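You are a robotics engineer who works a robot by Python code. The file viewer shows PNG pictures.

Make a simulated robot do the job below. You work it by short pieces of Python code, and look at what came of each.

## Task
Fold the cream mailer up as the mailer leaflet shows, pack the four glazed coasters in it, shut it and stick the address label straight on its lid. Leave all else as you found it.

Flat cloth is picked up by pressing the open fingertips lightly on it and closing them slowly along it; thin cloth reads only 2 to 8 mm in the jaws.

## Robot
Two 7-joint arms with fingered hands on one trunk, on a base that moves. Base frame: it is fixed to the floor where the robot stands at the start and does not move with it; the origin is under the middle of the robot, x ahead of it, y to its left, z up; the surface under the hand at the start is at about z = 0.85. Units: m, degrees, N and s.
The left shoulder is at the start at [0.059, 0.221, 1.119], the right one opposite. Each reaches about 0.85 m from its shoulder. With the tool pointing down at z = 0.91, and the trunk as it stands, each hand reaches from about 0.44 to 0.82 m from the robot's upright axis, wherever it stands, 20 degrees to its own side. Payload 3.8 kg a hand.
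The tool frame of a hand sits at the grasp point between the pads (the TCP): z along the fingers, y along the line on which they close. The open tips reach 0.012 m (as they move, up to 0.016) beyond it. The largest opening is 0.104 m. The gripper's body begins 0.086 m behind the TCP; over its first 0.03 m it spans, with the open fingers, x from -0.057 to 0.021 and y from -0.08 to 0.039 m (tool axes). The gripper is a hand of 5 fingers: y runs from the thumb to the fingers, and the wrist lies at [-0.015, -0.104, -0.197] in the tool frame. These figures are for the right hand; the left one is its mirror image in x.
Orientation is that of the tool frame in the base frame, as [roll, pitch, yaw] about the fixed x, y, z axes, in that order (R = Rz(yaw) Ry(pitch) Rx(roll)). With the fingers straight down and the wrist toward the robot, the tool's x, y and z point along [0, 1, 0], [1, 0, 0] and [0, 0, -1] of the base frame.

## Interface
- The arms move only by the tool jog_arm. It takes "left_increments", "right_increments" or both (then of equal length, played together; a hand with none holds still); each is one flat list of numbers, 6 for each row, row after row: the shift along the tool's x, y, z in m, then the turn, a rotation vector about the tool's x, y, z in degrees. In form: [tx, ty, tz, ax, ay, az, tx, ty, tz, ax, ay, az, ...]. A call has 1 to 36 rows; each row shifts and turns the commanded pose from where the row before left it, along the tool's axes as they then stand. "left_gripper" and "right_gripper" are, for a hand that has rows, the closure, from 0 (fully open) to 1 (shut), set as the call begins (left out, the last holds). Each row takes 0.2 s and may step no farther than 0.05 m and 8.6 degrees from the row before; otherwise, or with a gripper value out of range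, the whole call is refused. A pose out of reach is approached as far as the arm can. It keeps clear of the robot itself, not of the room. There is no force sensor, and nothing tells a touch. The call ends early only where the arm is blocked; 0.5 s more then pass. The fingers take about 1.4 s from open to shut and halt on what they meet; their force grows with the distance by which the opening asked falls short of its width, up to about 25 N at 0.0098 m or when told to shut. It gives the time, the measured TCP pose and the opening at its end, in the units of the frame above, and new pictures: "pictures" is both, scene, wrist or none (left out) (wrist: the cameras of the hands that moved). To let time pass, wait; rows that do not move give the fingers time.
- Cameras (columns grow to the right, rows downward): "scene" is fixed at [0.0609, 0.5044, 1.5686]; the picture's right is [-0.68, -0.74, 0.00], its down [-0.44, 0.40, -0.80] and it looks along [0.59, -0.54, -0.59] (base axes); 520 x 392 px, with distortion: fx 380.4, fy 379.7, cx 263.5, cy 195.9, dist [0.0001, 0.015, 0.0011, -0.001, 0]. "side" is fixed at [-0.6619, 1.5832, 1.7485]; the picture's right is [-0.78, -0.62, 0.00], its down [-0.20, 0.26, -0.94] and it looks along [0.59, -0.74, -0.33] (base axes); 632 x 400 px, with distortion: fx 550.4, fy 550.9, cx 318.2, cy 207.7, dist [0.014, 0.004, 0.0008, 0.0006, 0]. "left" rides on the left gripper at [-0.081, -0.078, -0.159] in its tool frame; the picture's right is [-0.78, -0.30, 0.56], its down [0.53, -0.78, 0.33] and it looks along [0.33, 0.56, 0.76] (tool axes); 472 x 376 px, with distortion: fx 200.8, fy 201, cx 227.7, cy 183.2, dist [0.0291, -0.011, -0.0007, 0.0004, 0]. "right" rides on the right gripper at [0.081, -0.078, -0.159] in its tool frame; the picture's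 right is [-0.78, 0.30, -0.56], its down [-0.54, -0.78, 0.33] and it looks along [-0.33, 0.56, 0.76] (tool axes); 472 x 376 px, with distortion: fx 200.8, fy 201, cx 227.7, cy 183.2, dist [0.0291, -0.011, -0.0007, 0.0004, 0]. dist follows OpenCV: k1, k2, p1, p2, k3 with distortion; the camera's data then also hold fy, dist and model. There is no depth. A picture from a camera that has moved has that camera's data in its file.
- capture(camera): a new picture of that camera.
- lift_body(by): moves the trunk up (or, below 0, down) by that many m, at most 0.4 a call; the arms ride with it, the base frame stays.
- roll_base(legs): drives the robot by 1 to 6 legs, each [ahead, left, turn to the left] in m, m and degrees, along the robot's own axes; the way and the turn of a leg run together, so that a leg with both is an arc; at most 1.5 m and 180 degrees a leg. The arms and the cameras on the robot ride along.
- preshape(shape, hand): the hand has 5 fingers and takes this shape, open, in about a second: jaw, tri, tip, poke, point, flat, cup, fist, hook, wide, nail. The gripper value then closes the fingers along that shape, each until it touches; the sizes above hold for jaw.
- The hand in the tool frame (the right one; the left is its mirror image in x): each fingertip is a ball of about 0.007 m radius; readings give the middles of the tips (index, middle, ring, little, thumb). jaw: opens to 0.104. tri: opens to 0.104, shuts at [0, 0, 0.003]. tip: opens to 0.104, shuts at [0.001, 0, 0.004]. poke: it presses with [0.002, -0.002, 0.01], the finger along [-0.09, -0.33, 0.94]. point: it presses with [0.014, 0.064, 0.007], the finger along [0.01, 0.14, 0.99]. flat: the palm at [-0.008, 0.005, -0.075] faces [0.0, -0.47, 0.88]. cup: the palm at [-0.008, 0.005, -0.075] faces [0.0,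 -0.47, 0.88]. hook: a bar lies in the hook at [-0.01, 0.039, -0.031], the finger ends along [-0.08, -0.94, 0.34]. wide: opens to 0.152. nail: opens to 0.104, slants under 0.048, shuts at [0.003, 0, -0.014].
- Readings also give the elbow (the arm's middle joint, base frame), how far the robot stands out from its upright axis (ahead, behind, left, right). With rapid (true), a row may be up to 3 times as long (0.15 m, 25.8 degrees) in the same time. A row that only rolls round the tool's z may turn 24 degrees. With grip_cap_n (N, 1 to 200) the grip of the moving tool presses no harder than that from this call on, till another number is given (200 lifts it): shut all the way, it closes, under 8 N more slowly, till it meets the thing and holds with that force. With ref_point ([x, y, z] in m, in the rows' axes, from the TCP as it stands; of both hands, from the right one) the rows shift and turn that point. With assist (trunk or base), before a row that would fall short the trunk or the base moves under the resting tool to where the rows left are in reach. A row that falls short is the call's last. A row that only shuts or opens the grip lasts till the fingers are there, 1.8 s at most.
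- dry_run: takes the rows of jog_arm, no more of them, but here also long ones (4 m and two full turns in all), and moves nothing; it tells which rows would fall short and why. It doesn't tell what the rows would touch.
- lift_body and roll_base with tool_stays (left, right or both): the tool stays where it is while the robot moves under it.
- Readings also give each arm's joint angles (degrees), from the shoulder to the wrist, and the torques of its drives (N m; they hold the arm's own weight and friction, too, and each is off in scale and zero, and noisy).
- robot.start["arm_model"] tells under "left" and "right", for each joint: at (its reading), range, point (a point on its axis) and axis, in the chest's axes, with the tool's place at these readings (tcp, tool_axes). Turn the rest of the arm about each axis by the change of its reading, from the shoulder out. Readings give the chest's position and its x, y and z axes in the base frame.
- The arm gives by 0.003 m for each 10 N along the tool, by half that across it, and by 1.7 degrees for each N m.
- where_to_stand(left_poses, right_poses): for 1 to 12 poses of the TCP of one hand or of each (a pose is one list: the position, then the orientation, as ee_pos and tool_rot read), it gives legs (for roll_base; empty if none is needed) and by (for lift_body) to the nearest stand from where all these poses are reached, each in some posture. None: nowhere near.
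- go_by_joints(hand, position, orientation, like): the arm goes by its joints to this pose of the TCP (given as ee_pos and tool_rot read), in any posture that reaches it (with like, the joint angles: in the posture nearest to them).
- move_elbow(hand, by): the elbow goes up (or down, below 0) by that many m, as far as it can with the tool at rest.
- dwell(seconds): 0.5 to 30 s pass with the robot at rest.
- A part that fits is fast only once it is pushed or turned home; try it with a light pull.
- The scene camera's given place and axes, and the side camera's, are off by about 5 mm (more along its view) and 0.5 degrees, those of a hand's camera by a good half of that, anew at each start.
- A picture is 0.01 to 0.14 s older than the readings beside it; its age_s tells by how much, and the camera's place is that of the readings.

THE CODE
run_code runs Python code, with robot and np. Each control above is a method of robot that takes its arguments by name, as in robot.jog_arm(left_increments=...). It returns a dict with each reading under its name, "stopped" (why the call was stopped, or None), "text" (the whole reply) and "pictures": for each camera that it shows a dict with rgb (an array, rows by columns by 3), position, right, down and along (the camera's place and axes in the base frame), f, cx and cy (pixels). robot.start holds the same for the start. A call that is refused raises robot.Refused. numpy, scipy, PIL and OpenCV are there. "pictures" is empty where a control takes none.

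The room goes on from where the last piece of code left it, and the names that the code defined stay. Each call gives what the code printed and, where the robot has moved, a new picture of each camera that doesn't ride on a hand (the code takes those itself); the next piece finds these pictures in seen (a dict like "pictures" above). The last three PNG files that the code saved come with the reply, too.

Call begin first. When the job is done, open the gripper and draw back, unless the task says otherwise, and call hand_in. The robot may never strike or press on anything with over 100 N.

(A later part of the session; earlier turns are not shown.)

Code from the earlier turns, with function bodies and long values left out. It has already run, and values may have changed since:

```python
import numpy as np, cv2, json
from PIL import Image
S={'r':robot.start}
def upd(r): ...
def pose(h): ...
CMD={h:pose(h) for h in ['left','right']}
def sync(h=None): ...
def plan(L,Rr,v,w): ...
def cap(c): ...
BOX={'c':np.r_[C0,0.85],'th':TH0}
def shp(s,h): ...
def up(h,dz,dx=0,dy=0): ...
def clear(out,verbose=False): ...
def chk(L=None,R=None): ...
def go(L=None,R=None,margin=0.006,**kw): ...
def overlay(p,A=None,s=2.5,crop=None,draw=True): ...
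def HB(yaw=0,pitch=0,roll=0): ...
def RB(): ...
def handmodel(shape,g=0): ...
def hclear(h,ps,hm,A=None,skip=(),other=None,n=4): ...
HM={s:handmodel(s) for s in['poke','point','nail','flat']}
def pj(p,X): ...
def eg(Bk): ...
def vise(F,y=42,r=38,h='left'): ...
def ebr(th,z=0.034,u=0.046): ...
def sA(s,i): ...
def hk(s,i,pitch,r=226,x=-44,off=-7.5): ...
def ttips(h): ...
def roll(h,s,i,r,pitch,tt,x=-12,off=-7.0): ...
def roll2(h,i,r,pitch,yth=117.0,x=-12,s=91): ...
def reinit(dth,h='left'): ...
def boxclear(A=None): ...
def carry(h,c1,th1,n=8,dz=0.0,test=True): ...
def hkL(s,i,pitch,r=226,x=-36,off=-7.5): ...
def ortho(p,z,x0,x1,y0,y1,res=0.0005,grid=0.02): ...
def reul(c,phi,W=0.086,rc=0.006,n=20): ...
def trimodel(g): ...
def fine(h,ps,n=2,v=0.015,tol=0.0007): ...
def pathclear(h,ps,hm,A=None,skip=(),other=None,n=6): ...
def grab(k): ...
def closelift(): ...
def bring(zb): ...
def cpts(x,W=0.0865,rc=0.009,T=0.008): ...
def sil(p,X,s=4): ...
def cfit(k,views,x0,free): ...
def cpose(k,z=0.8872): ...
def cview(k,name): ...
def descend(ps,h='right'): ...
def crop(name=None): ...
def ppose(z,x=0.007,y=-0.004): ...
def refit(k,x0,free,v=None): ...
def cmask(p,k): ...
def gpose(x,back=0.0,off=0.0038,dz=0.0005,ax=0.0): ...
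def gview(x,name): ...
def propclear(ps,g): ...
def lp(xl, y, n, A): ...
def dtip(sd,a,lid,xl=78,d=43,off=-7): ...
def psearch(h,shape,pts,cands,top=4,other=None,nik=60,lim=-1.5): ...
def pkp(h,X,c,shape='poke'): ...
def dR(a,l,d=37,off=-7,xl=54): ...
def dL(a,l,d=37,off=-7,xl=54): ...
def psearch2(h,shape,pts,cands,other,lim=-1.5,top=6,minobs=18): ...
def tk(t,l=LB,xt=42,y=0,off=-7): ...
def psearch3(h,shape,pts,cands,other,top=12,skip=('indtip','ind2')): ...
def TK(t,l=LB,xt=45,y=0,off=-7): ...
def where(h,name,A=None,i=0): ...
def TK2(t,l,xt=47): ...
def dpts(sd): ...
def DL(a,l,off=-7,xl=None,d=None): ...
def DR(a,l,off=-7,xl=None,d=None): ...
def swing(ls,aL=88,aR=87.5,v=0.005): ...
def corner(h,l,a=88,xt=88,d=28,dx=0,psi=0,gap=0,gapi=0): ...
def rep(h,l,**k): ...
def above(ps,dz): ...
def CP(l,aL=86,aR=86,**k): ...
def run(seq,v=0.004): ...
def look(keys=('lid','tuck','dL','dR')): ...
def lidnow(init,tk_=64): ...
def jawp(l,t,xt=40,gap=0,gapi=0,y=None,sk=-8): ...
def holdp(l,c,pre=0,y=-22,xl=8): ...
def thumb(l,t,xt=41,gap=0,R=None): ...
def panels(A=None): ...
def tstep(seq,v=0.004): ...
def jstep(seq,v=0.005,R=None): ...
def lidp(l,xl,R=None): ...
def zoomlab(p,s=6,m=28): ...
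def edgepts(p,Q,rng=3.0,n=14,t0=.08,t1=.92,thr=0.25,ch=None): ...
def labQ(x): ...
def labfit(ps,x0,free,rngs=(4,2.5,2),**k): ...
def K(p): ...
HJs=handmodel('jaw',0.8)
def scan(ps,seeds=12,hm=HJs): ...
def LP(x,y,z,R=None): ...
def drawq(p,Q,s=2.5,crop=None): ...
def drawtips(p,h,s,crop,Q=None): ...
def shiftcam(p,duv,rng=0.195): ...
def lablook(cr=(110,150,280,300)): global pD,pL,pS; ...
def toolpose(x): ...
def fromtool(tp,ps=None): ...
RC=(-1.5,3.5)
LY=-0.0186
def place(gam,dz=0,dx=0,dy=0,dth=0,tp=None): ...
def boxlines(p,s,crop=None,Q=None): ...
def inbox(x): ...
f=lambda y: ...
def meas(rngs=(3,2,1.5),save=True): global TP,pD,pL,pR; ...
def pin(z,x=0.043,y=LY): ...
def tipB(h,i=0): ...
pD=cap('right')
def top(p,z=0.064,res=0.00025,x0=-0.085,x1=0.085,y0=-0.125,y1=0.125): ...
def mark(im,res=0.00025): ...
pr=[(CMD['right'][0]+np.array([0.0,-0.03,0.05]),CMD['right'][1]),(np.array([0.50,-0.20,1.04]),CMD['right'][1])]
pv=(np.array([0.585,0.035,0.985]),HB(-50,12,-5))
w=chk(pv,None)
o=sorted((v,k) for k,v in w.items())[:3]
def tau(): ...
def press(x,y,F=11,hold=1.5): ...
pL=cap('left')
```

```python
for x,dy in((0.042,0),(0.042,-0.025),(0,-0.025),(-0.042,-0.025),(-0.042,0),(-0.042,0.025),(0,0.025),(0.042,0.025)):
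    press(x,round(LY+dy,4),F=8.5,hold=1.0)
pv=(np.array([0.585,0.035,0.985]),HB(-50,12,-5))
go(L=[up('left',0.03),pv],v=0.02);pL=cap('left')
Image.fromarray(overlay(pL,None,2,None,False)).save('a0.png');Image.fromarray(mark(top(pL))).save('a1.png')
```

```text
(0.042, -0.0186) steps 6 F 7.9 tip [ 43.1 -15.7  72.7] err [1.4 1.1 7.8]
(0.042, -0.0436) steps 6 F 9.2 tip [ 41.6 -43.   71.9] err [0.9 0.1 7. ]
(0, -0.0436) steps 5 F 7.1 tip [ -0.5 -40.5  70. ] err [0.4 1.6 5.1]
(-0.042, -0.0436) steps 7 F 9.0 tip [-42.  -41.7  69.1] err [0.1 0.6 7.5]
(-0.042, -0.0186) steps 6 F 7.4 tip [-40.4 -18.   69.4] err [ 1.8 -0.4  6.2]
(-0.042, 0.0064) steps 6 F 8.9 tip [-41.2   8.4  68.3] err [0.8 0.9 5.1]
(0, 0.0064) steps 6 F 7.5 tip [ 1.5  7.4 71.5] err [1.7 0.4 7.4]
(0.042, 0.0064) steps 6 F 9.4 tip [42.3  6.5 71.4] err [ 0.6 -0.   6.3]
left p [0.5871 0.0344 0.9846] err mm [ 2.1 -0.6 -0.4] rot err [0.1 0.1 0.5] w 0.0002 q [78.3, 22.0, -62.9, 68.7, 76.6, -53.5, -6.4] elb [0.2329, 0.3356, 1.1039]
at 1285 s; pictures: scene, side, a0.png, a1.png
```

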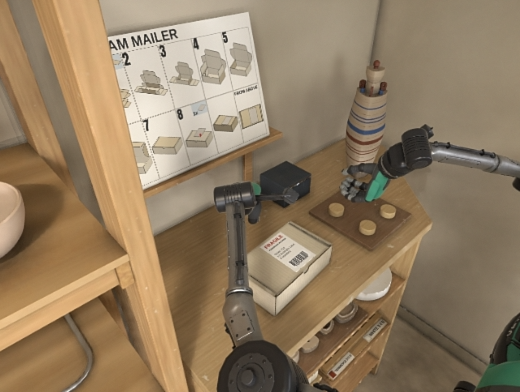

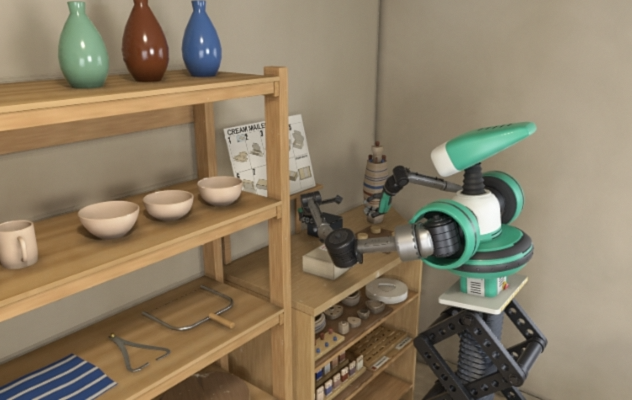

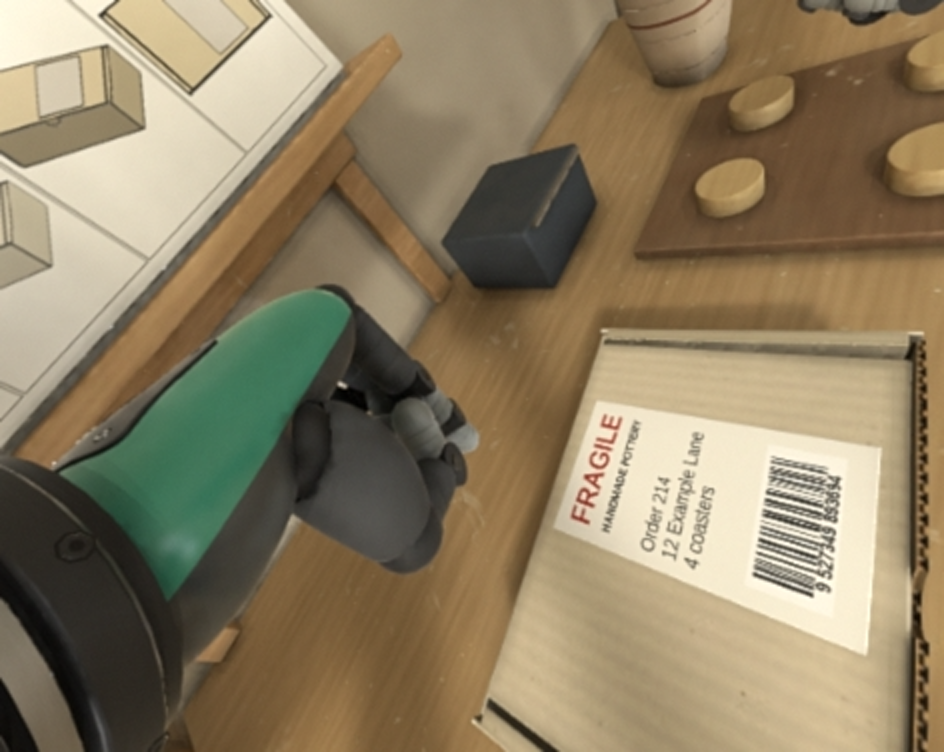

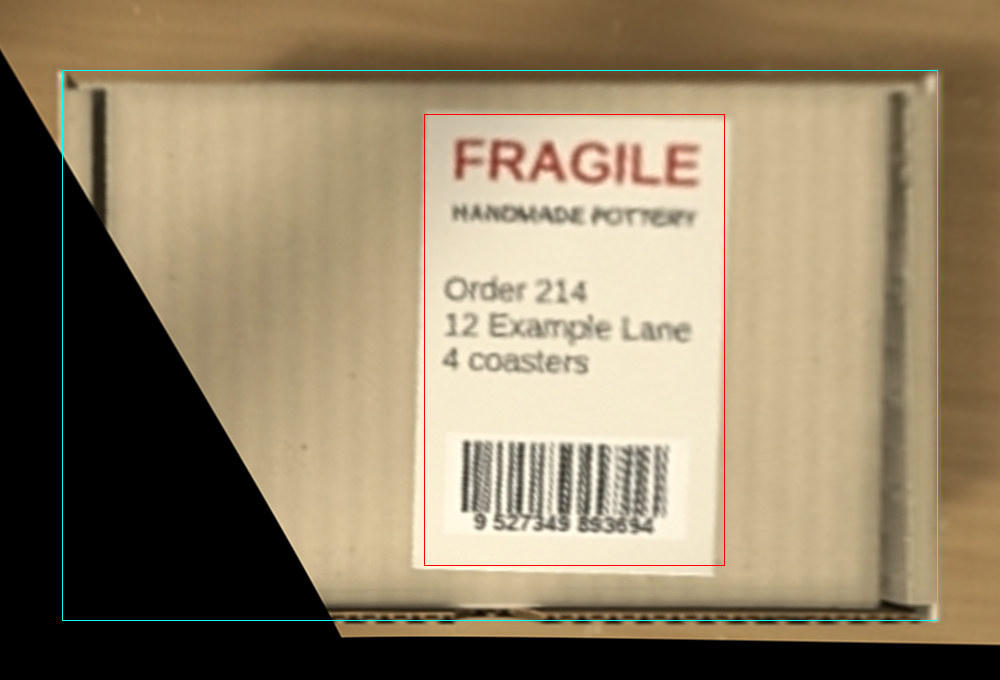

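```python
pL0=pL
x,y=-0.042,LY+0.012;zs=0.0693
go(L=[pin(0.11,0.0,y),pin(zs+0.012,x,y)],v=0.015,q=True);go(L=pin(zs+0.003,x,y),v=0.004,q=True)
t0=tau()[0]
for k in range(7):
    go(L=up('left',-0.001),v=0.002,q=True);f=(t0-tau()[0])/0.49
    if f>2.0: break
print(k,round(f,1),tipB('left'))
go(L=(CMD['left'][0]-RB()[:,1]*0.008,CMD['left'][1]),v=0.002,q=True);print(round((t0-tau()[0])/0.49,1),tipB('left'))
go(L=up('left',0.012),v=0.004,q=True)
go(L=[up('left',0.03),pv],v=0.02);pL=cap('left')
Image.fromarray(np.vstack([mark(top(pL0)),mark(top(pL))])).save('a1.png')
```

```text
2 2.9 [-40.1  -5.3  69.5]
2.1 [-40.8 -12.6  70.3]
left p [0.5878 0.0336 0.9841] err mm [ 2.8 -1.4 -0.9] rot err [-0.2  0.1  0.2] w 0.0002 q [78.2, 21.9, -62.6, 68.7, 76.8, -53.4, -6.8] elb [0.2372, 0.3329, 1.0989]
at 1294 s; pictures: scene, side, a1.png
```

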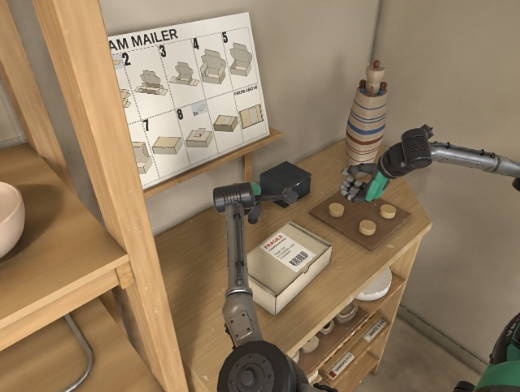

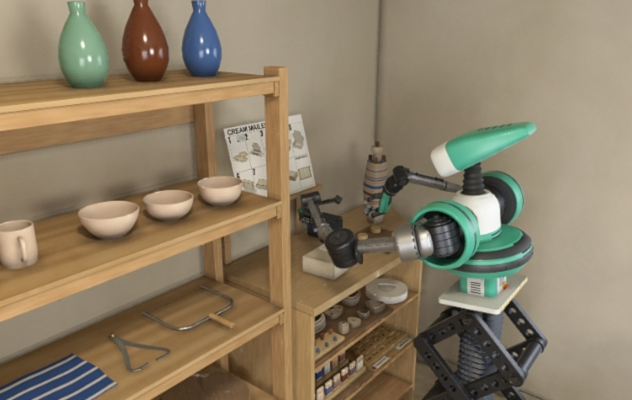

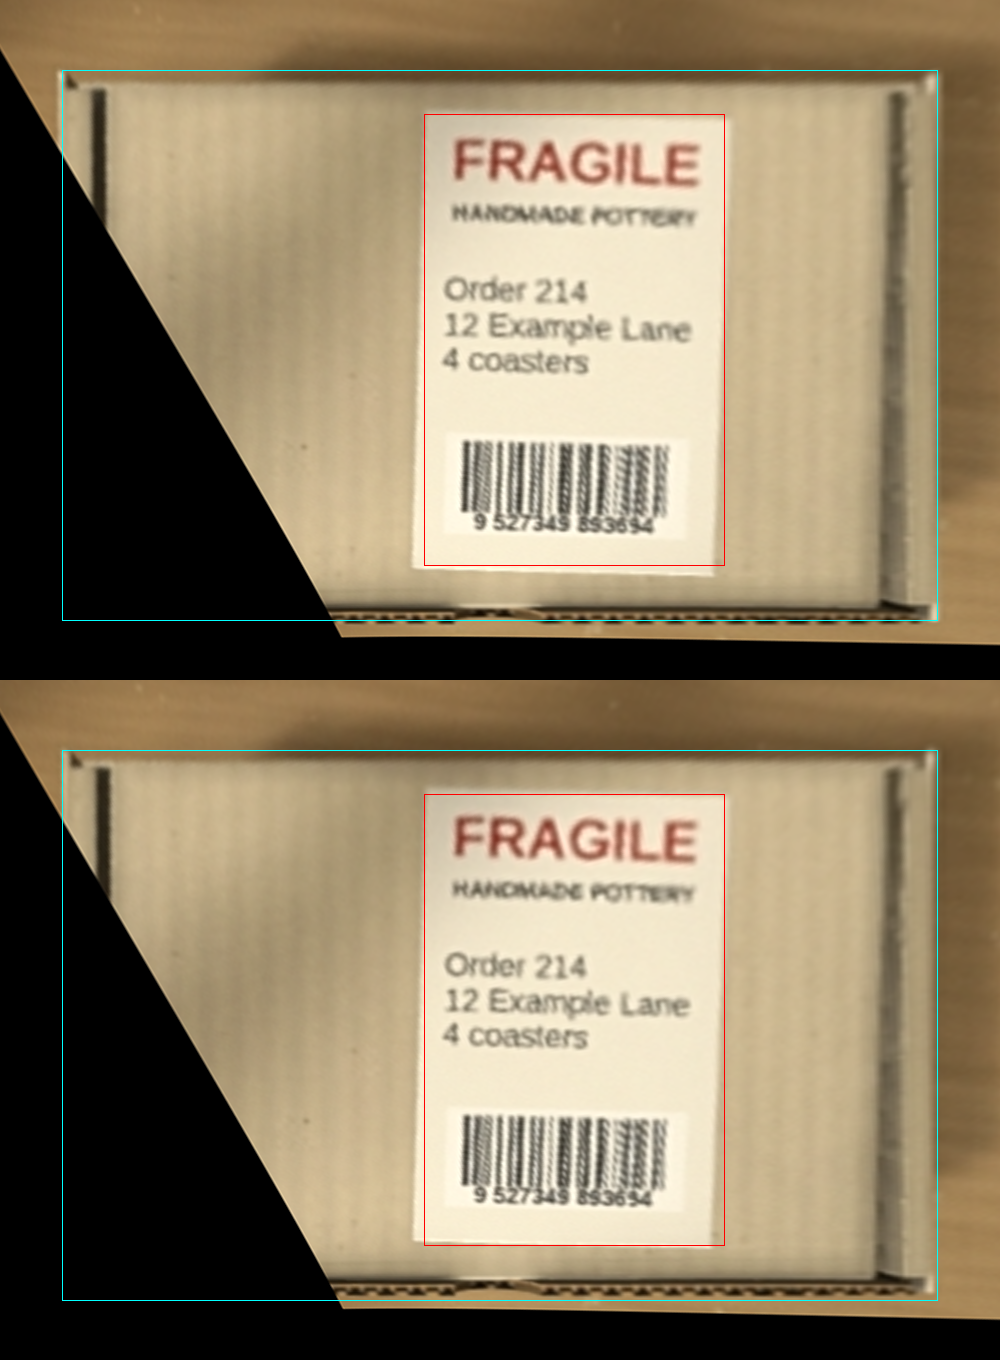

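```python
go(L=[pin(0.11,0.0,y),pin(zs+0.012,x,y)],v=0.015,q=True);go(L=pin(zs+0.003,x,y),v=0.004,q=True)
t0=tau().copy();go(L=pin(zs-0.0022,x,y),v=0.002,q=True)
print(np.round(tau()-t0,2),tipB('left'),np.round((pose('left')[0]-CMD['left'][0])*1000,1))
go(L=(CMD['left'][0]-RB()[:,1]*0.008,CMD['left'][1]),v=0.002,q=True)
print(np.round(tau()-t0,2),tipB('left'),np.round((pose('left')[0]-CMD['left'][0])*1000,1))
go(L=up('left',0.014),v=0.004,q=True)
go(L=[up('left',0.03),pv],v=0.02);pL=cap('left')
Image.fromarray(np.vstack([mark(top(pL0)),mark(top(pL))])).save('a1.png')
```

```text
[-2.14  0.83 -2.46 -1.   -0.18 -0.95 -0.1 ] [-40.4  -6.   67.2] [ 2.2 -0.3 -0.5]
[-2.05  0.24 -3.03 -0.55 -0.25 -0.91  0.03] [-41.1 -12.6  68.2] [2.8 0.6 2.4]
left p [0.588  0.035  0.9832] err mm [ 3.   0.  -1.8] rot err [-0.   0.1 -0.1] w 0.0002 q [77.2, 21.4, -61.0, 68.3, 75.9, -54.4, -7.6] elb [0.2333, 0.3337, 1.0962]
at 1303 s; pictures: scene, side, a1.png
```

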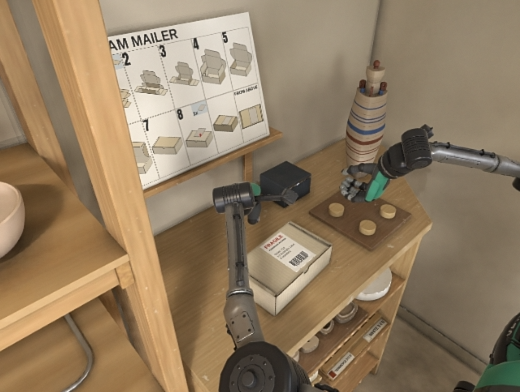

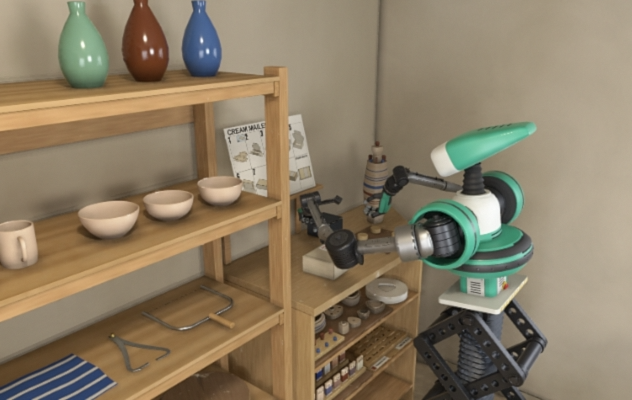

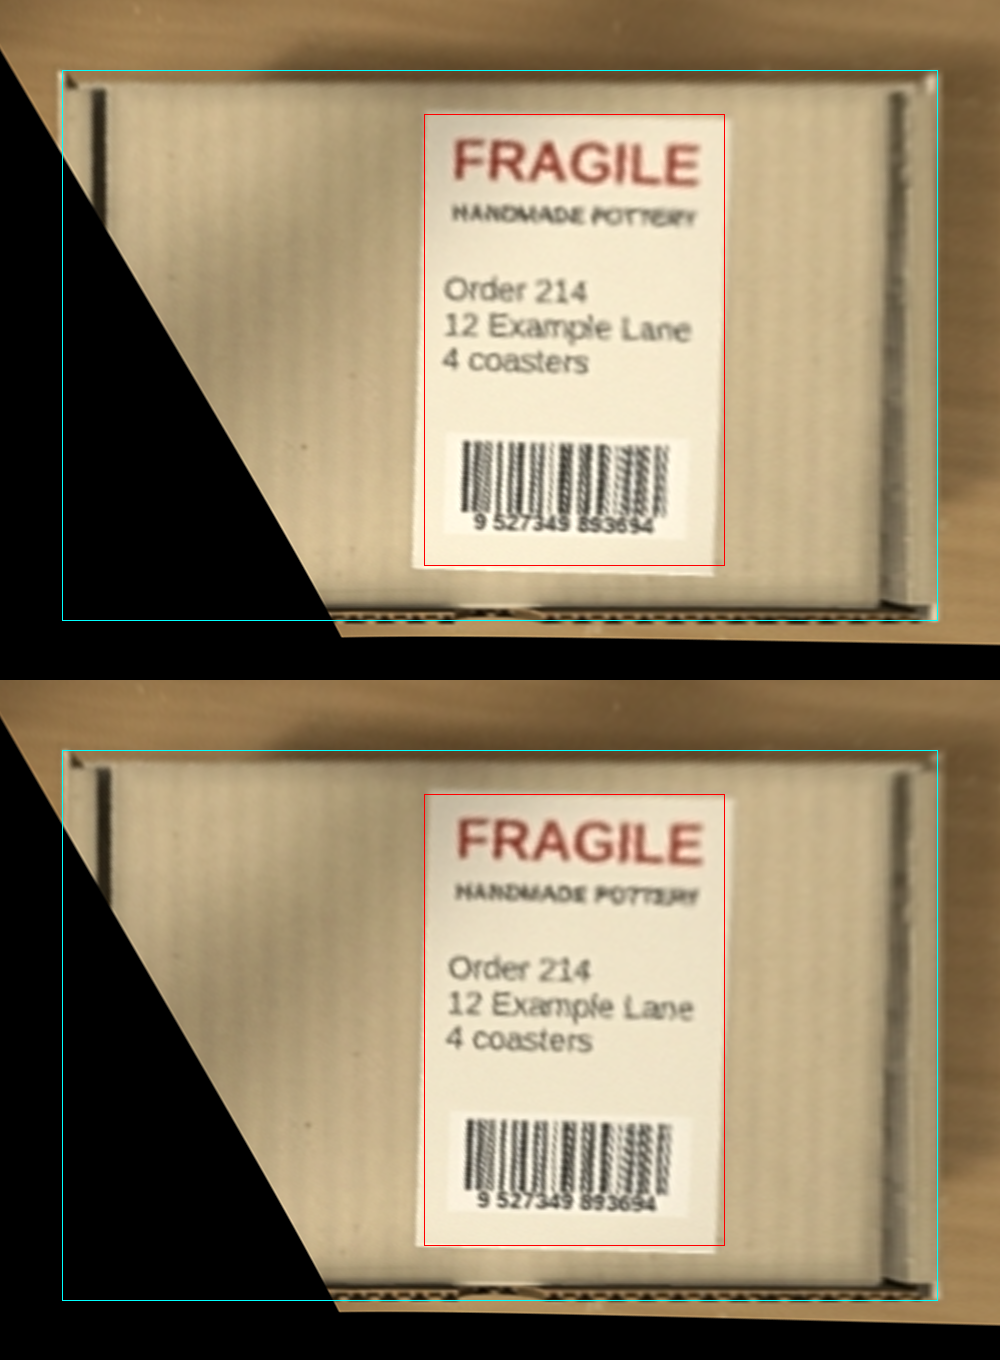

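```python
pl=[(np.array([0.54,0.06,1.04]),HB(-36,28,0)),(np.array([0.46,0.13,1.06]),HB(-25,42,0))]
w=chk(pl,None);o=sorted((v,k) for k,v in w.items())[:3];print(o);assert o[0][0][0]>0.025
go(L=pl,v=0.025)
pLf=cap('left')
r=upd(robot.roll_base(legs=[[-0.15,0,0]]));print(r['stopped'],r['robot x, y, heading']);sync('left');sync('right')
shp('jaw','left');go(gl=0.0,gr=0.0,cap=200,q=True);go(gl=0.0,gr=0.0)
upd(robot.dwell(seconds=30))
pS=cap('scene');pSide=cap('side')
s0=robot.start['pictures']
print(list(s0))
Image.fromarray(np.hstack([cv2.resize(s0['scene']['rgb'][:,100:460],None,fx=2,fy=2),cv2.resize(pS['rgb'][:,100:460],None,fx=2,fy=2)])).save('a0.png')
Image.fromarray(overlay(pS,None,7,(215,205,345,325),False)).save('a1.png')
Image.fromarray(overlay(pLf,None,2,None,False)).save('a2.png')
```

```text
{} {'left': array([ 50.,  59., -49., 133.,  12., -48.,  59.])}
[((0.069, 0, 'fore'), 'left shelf'), ((0.077, 0, 'palm'), 'left ledge'), ((0.099, 0, 'palm'), 'left leaflet')]
left p [0.4635 0.1296 1.0585] err mm [ 3.5 -0.4 -1.5] rot err [-0.  -0.  -0.2] w 0.0002 q [50.1, 58.5, -48.7, 132.4, 12.6, -48.0, 59.0] elb [0.0915, 0.4844, 1.0613]
STOPPED: stopped in leg 1: the robot was blocked (the scanner: something stands in the base's way); the commanded pose is now the measured one
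stopped in leg 1: the robot was blocked (the scanner: something stands in the base's way); the commanded pose is now the measured one [-0.1957, 0.0093, 2.0]
left p [0.3357 0.1248 1.0587] err mm [0. 0. 0.] rot err [-0.1  0.1 -0. ] w 0.0969 q [50.2, 58.5, -48.7, 132.3, 12.7, -48.0, 58.9] elb [-0.0354, 0.4764, 1.0624]
right p [ 0.3753 -0.2024  1.0411] err mm [0. 0. 0.] rot err [0. 0. 0.] w 0.098 q [68.0, 58.3, -54.2, 121.0, 50.1, -89.4, -135.0] elb [0.0253, -0.4362, 1.1049]
['scene', 'right', 'left', 'side']
at 1348 s; pictures: scene, side, a0.png, a1.png, a2.png
```

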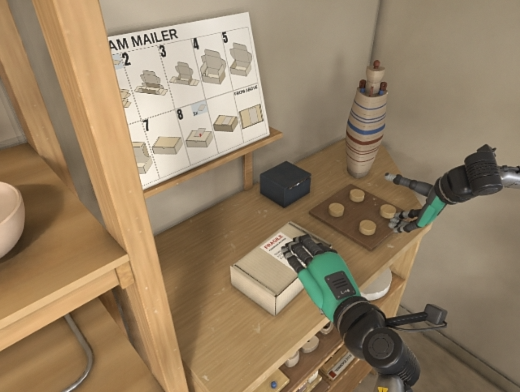

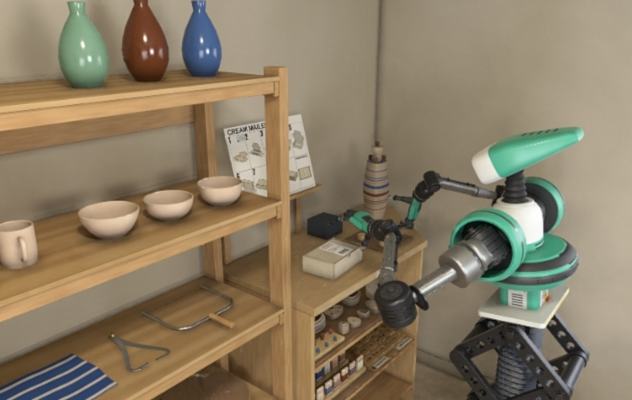

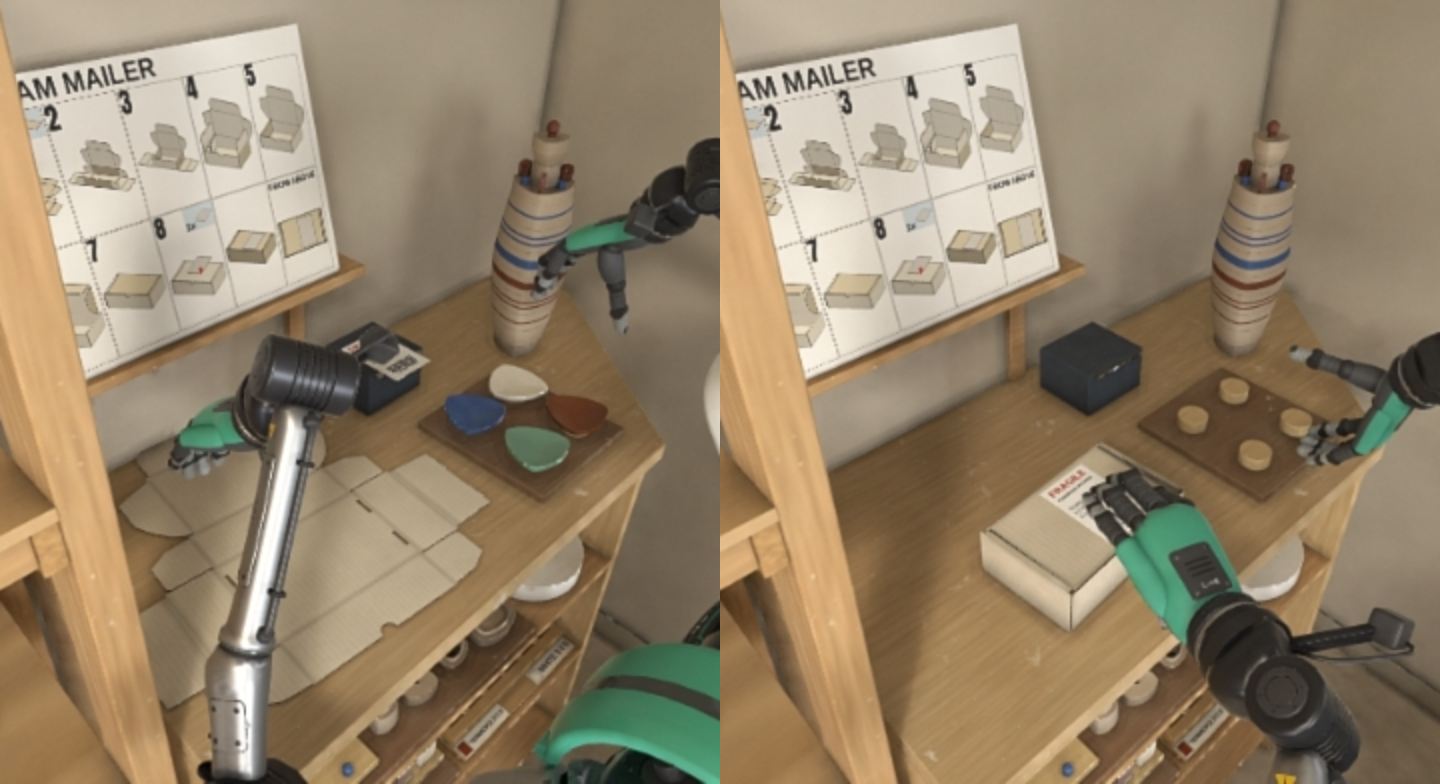

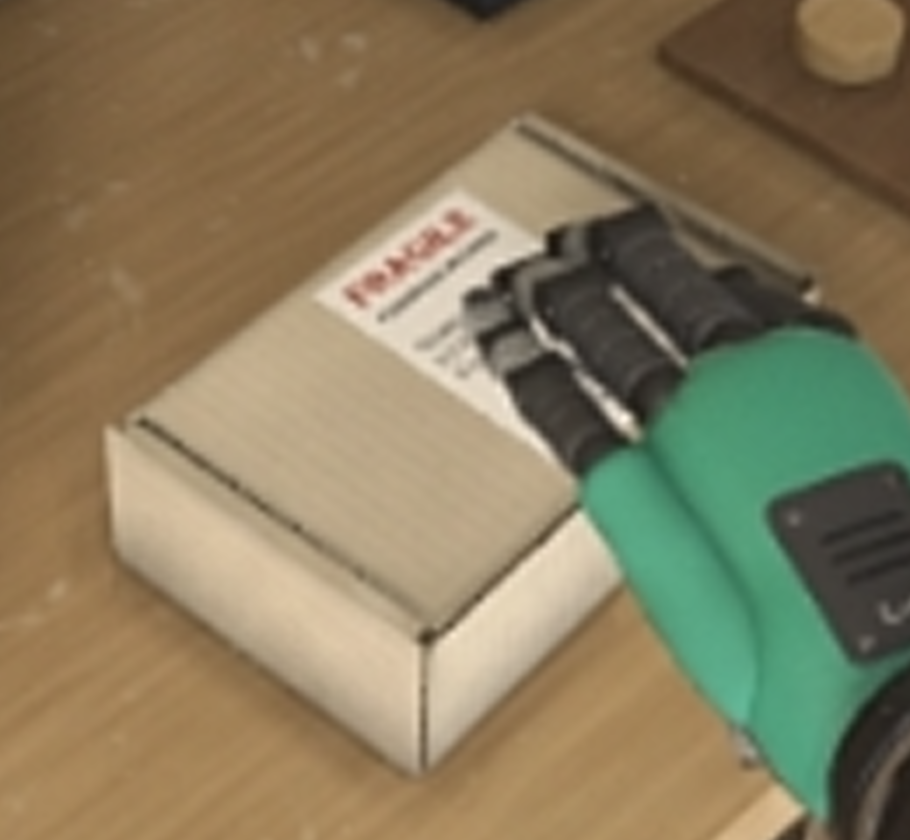

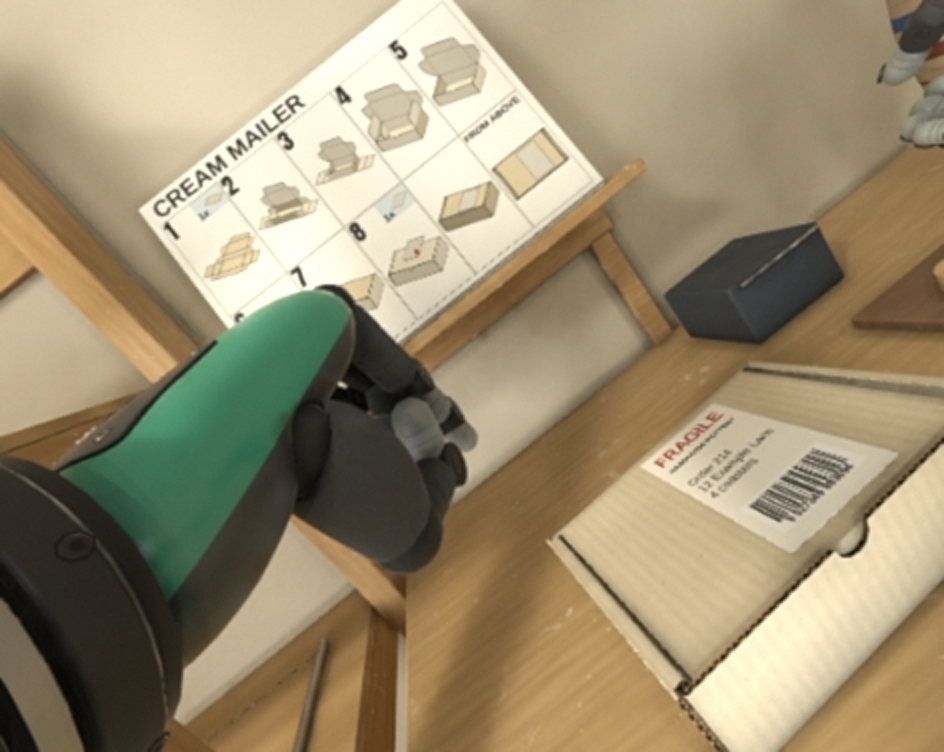

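```python
pL=cap('left');pD=cap('right')
Image.fromarray(overlay(pL,None,2,None,False)).save('a0.png')
Image.fromarray(np.hstack([s0['side']['rgb'],pSide['rgb']])).save('a1.png')
for h in('left','right'): print(h,hclear(h,pose(h),handmodel('jaw',0),None,(),None,2),S['r'][h+'_width'])
```

```text
left [(159.6, 'F', 'thtip'), (161.6, 'sL', 'thtip')] 0.0969
right [(113.6, 'coasters', 'midtip'), (113.6, 'prop3', 'indtip')] 0.098
at 1350 s; pictures: a0.png, a1.png
```

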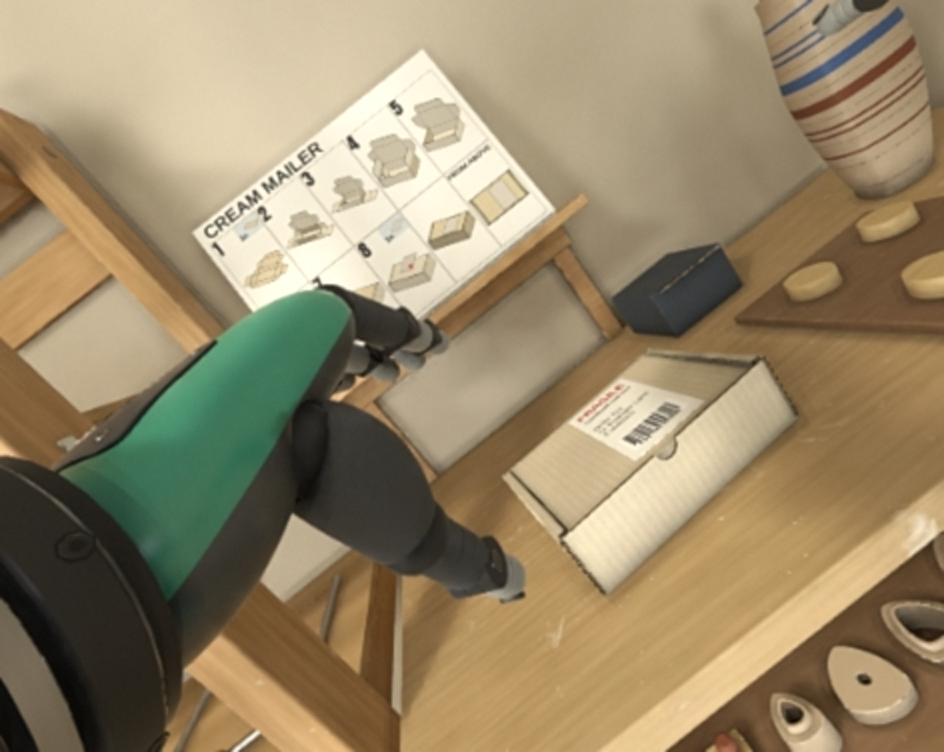

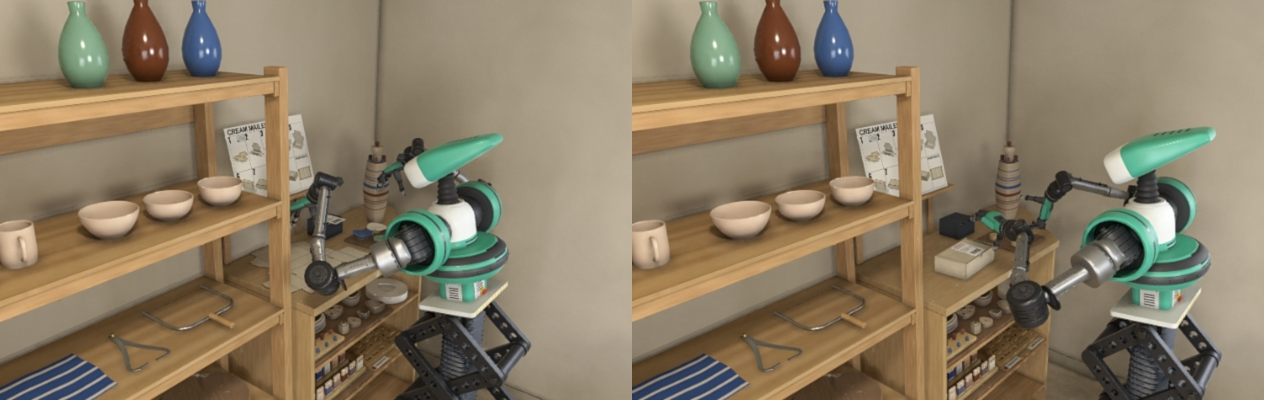

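Request:
hand_in()

```text
Handed in.
```

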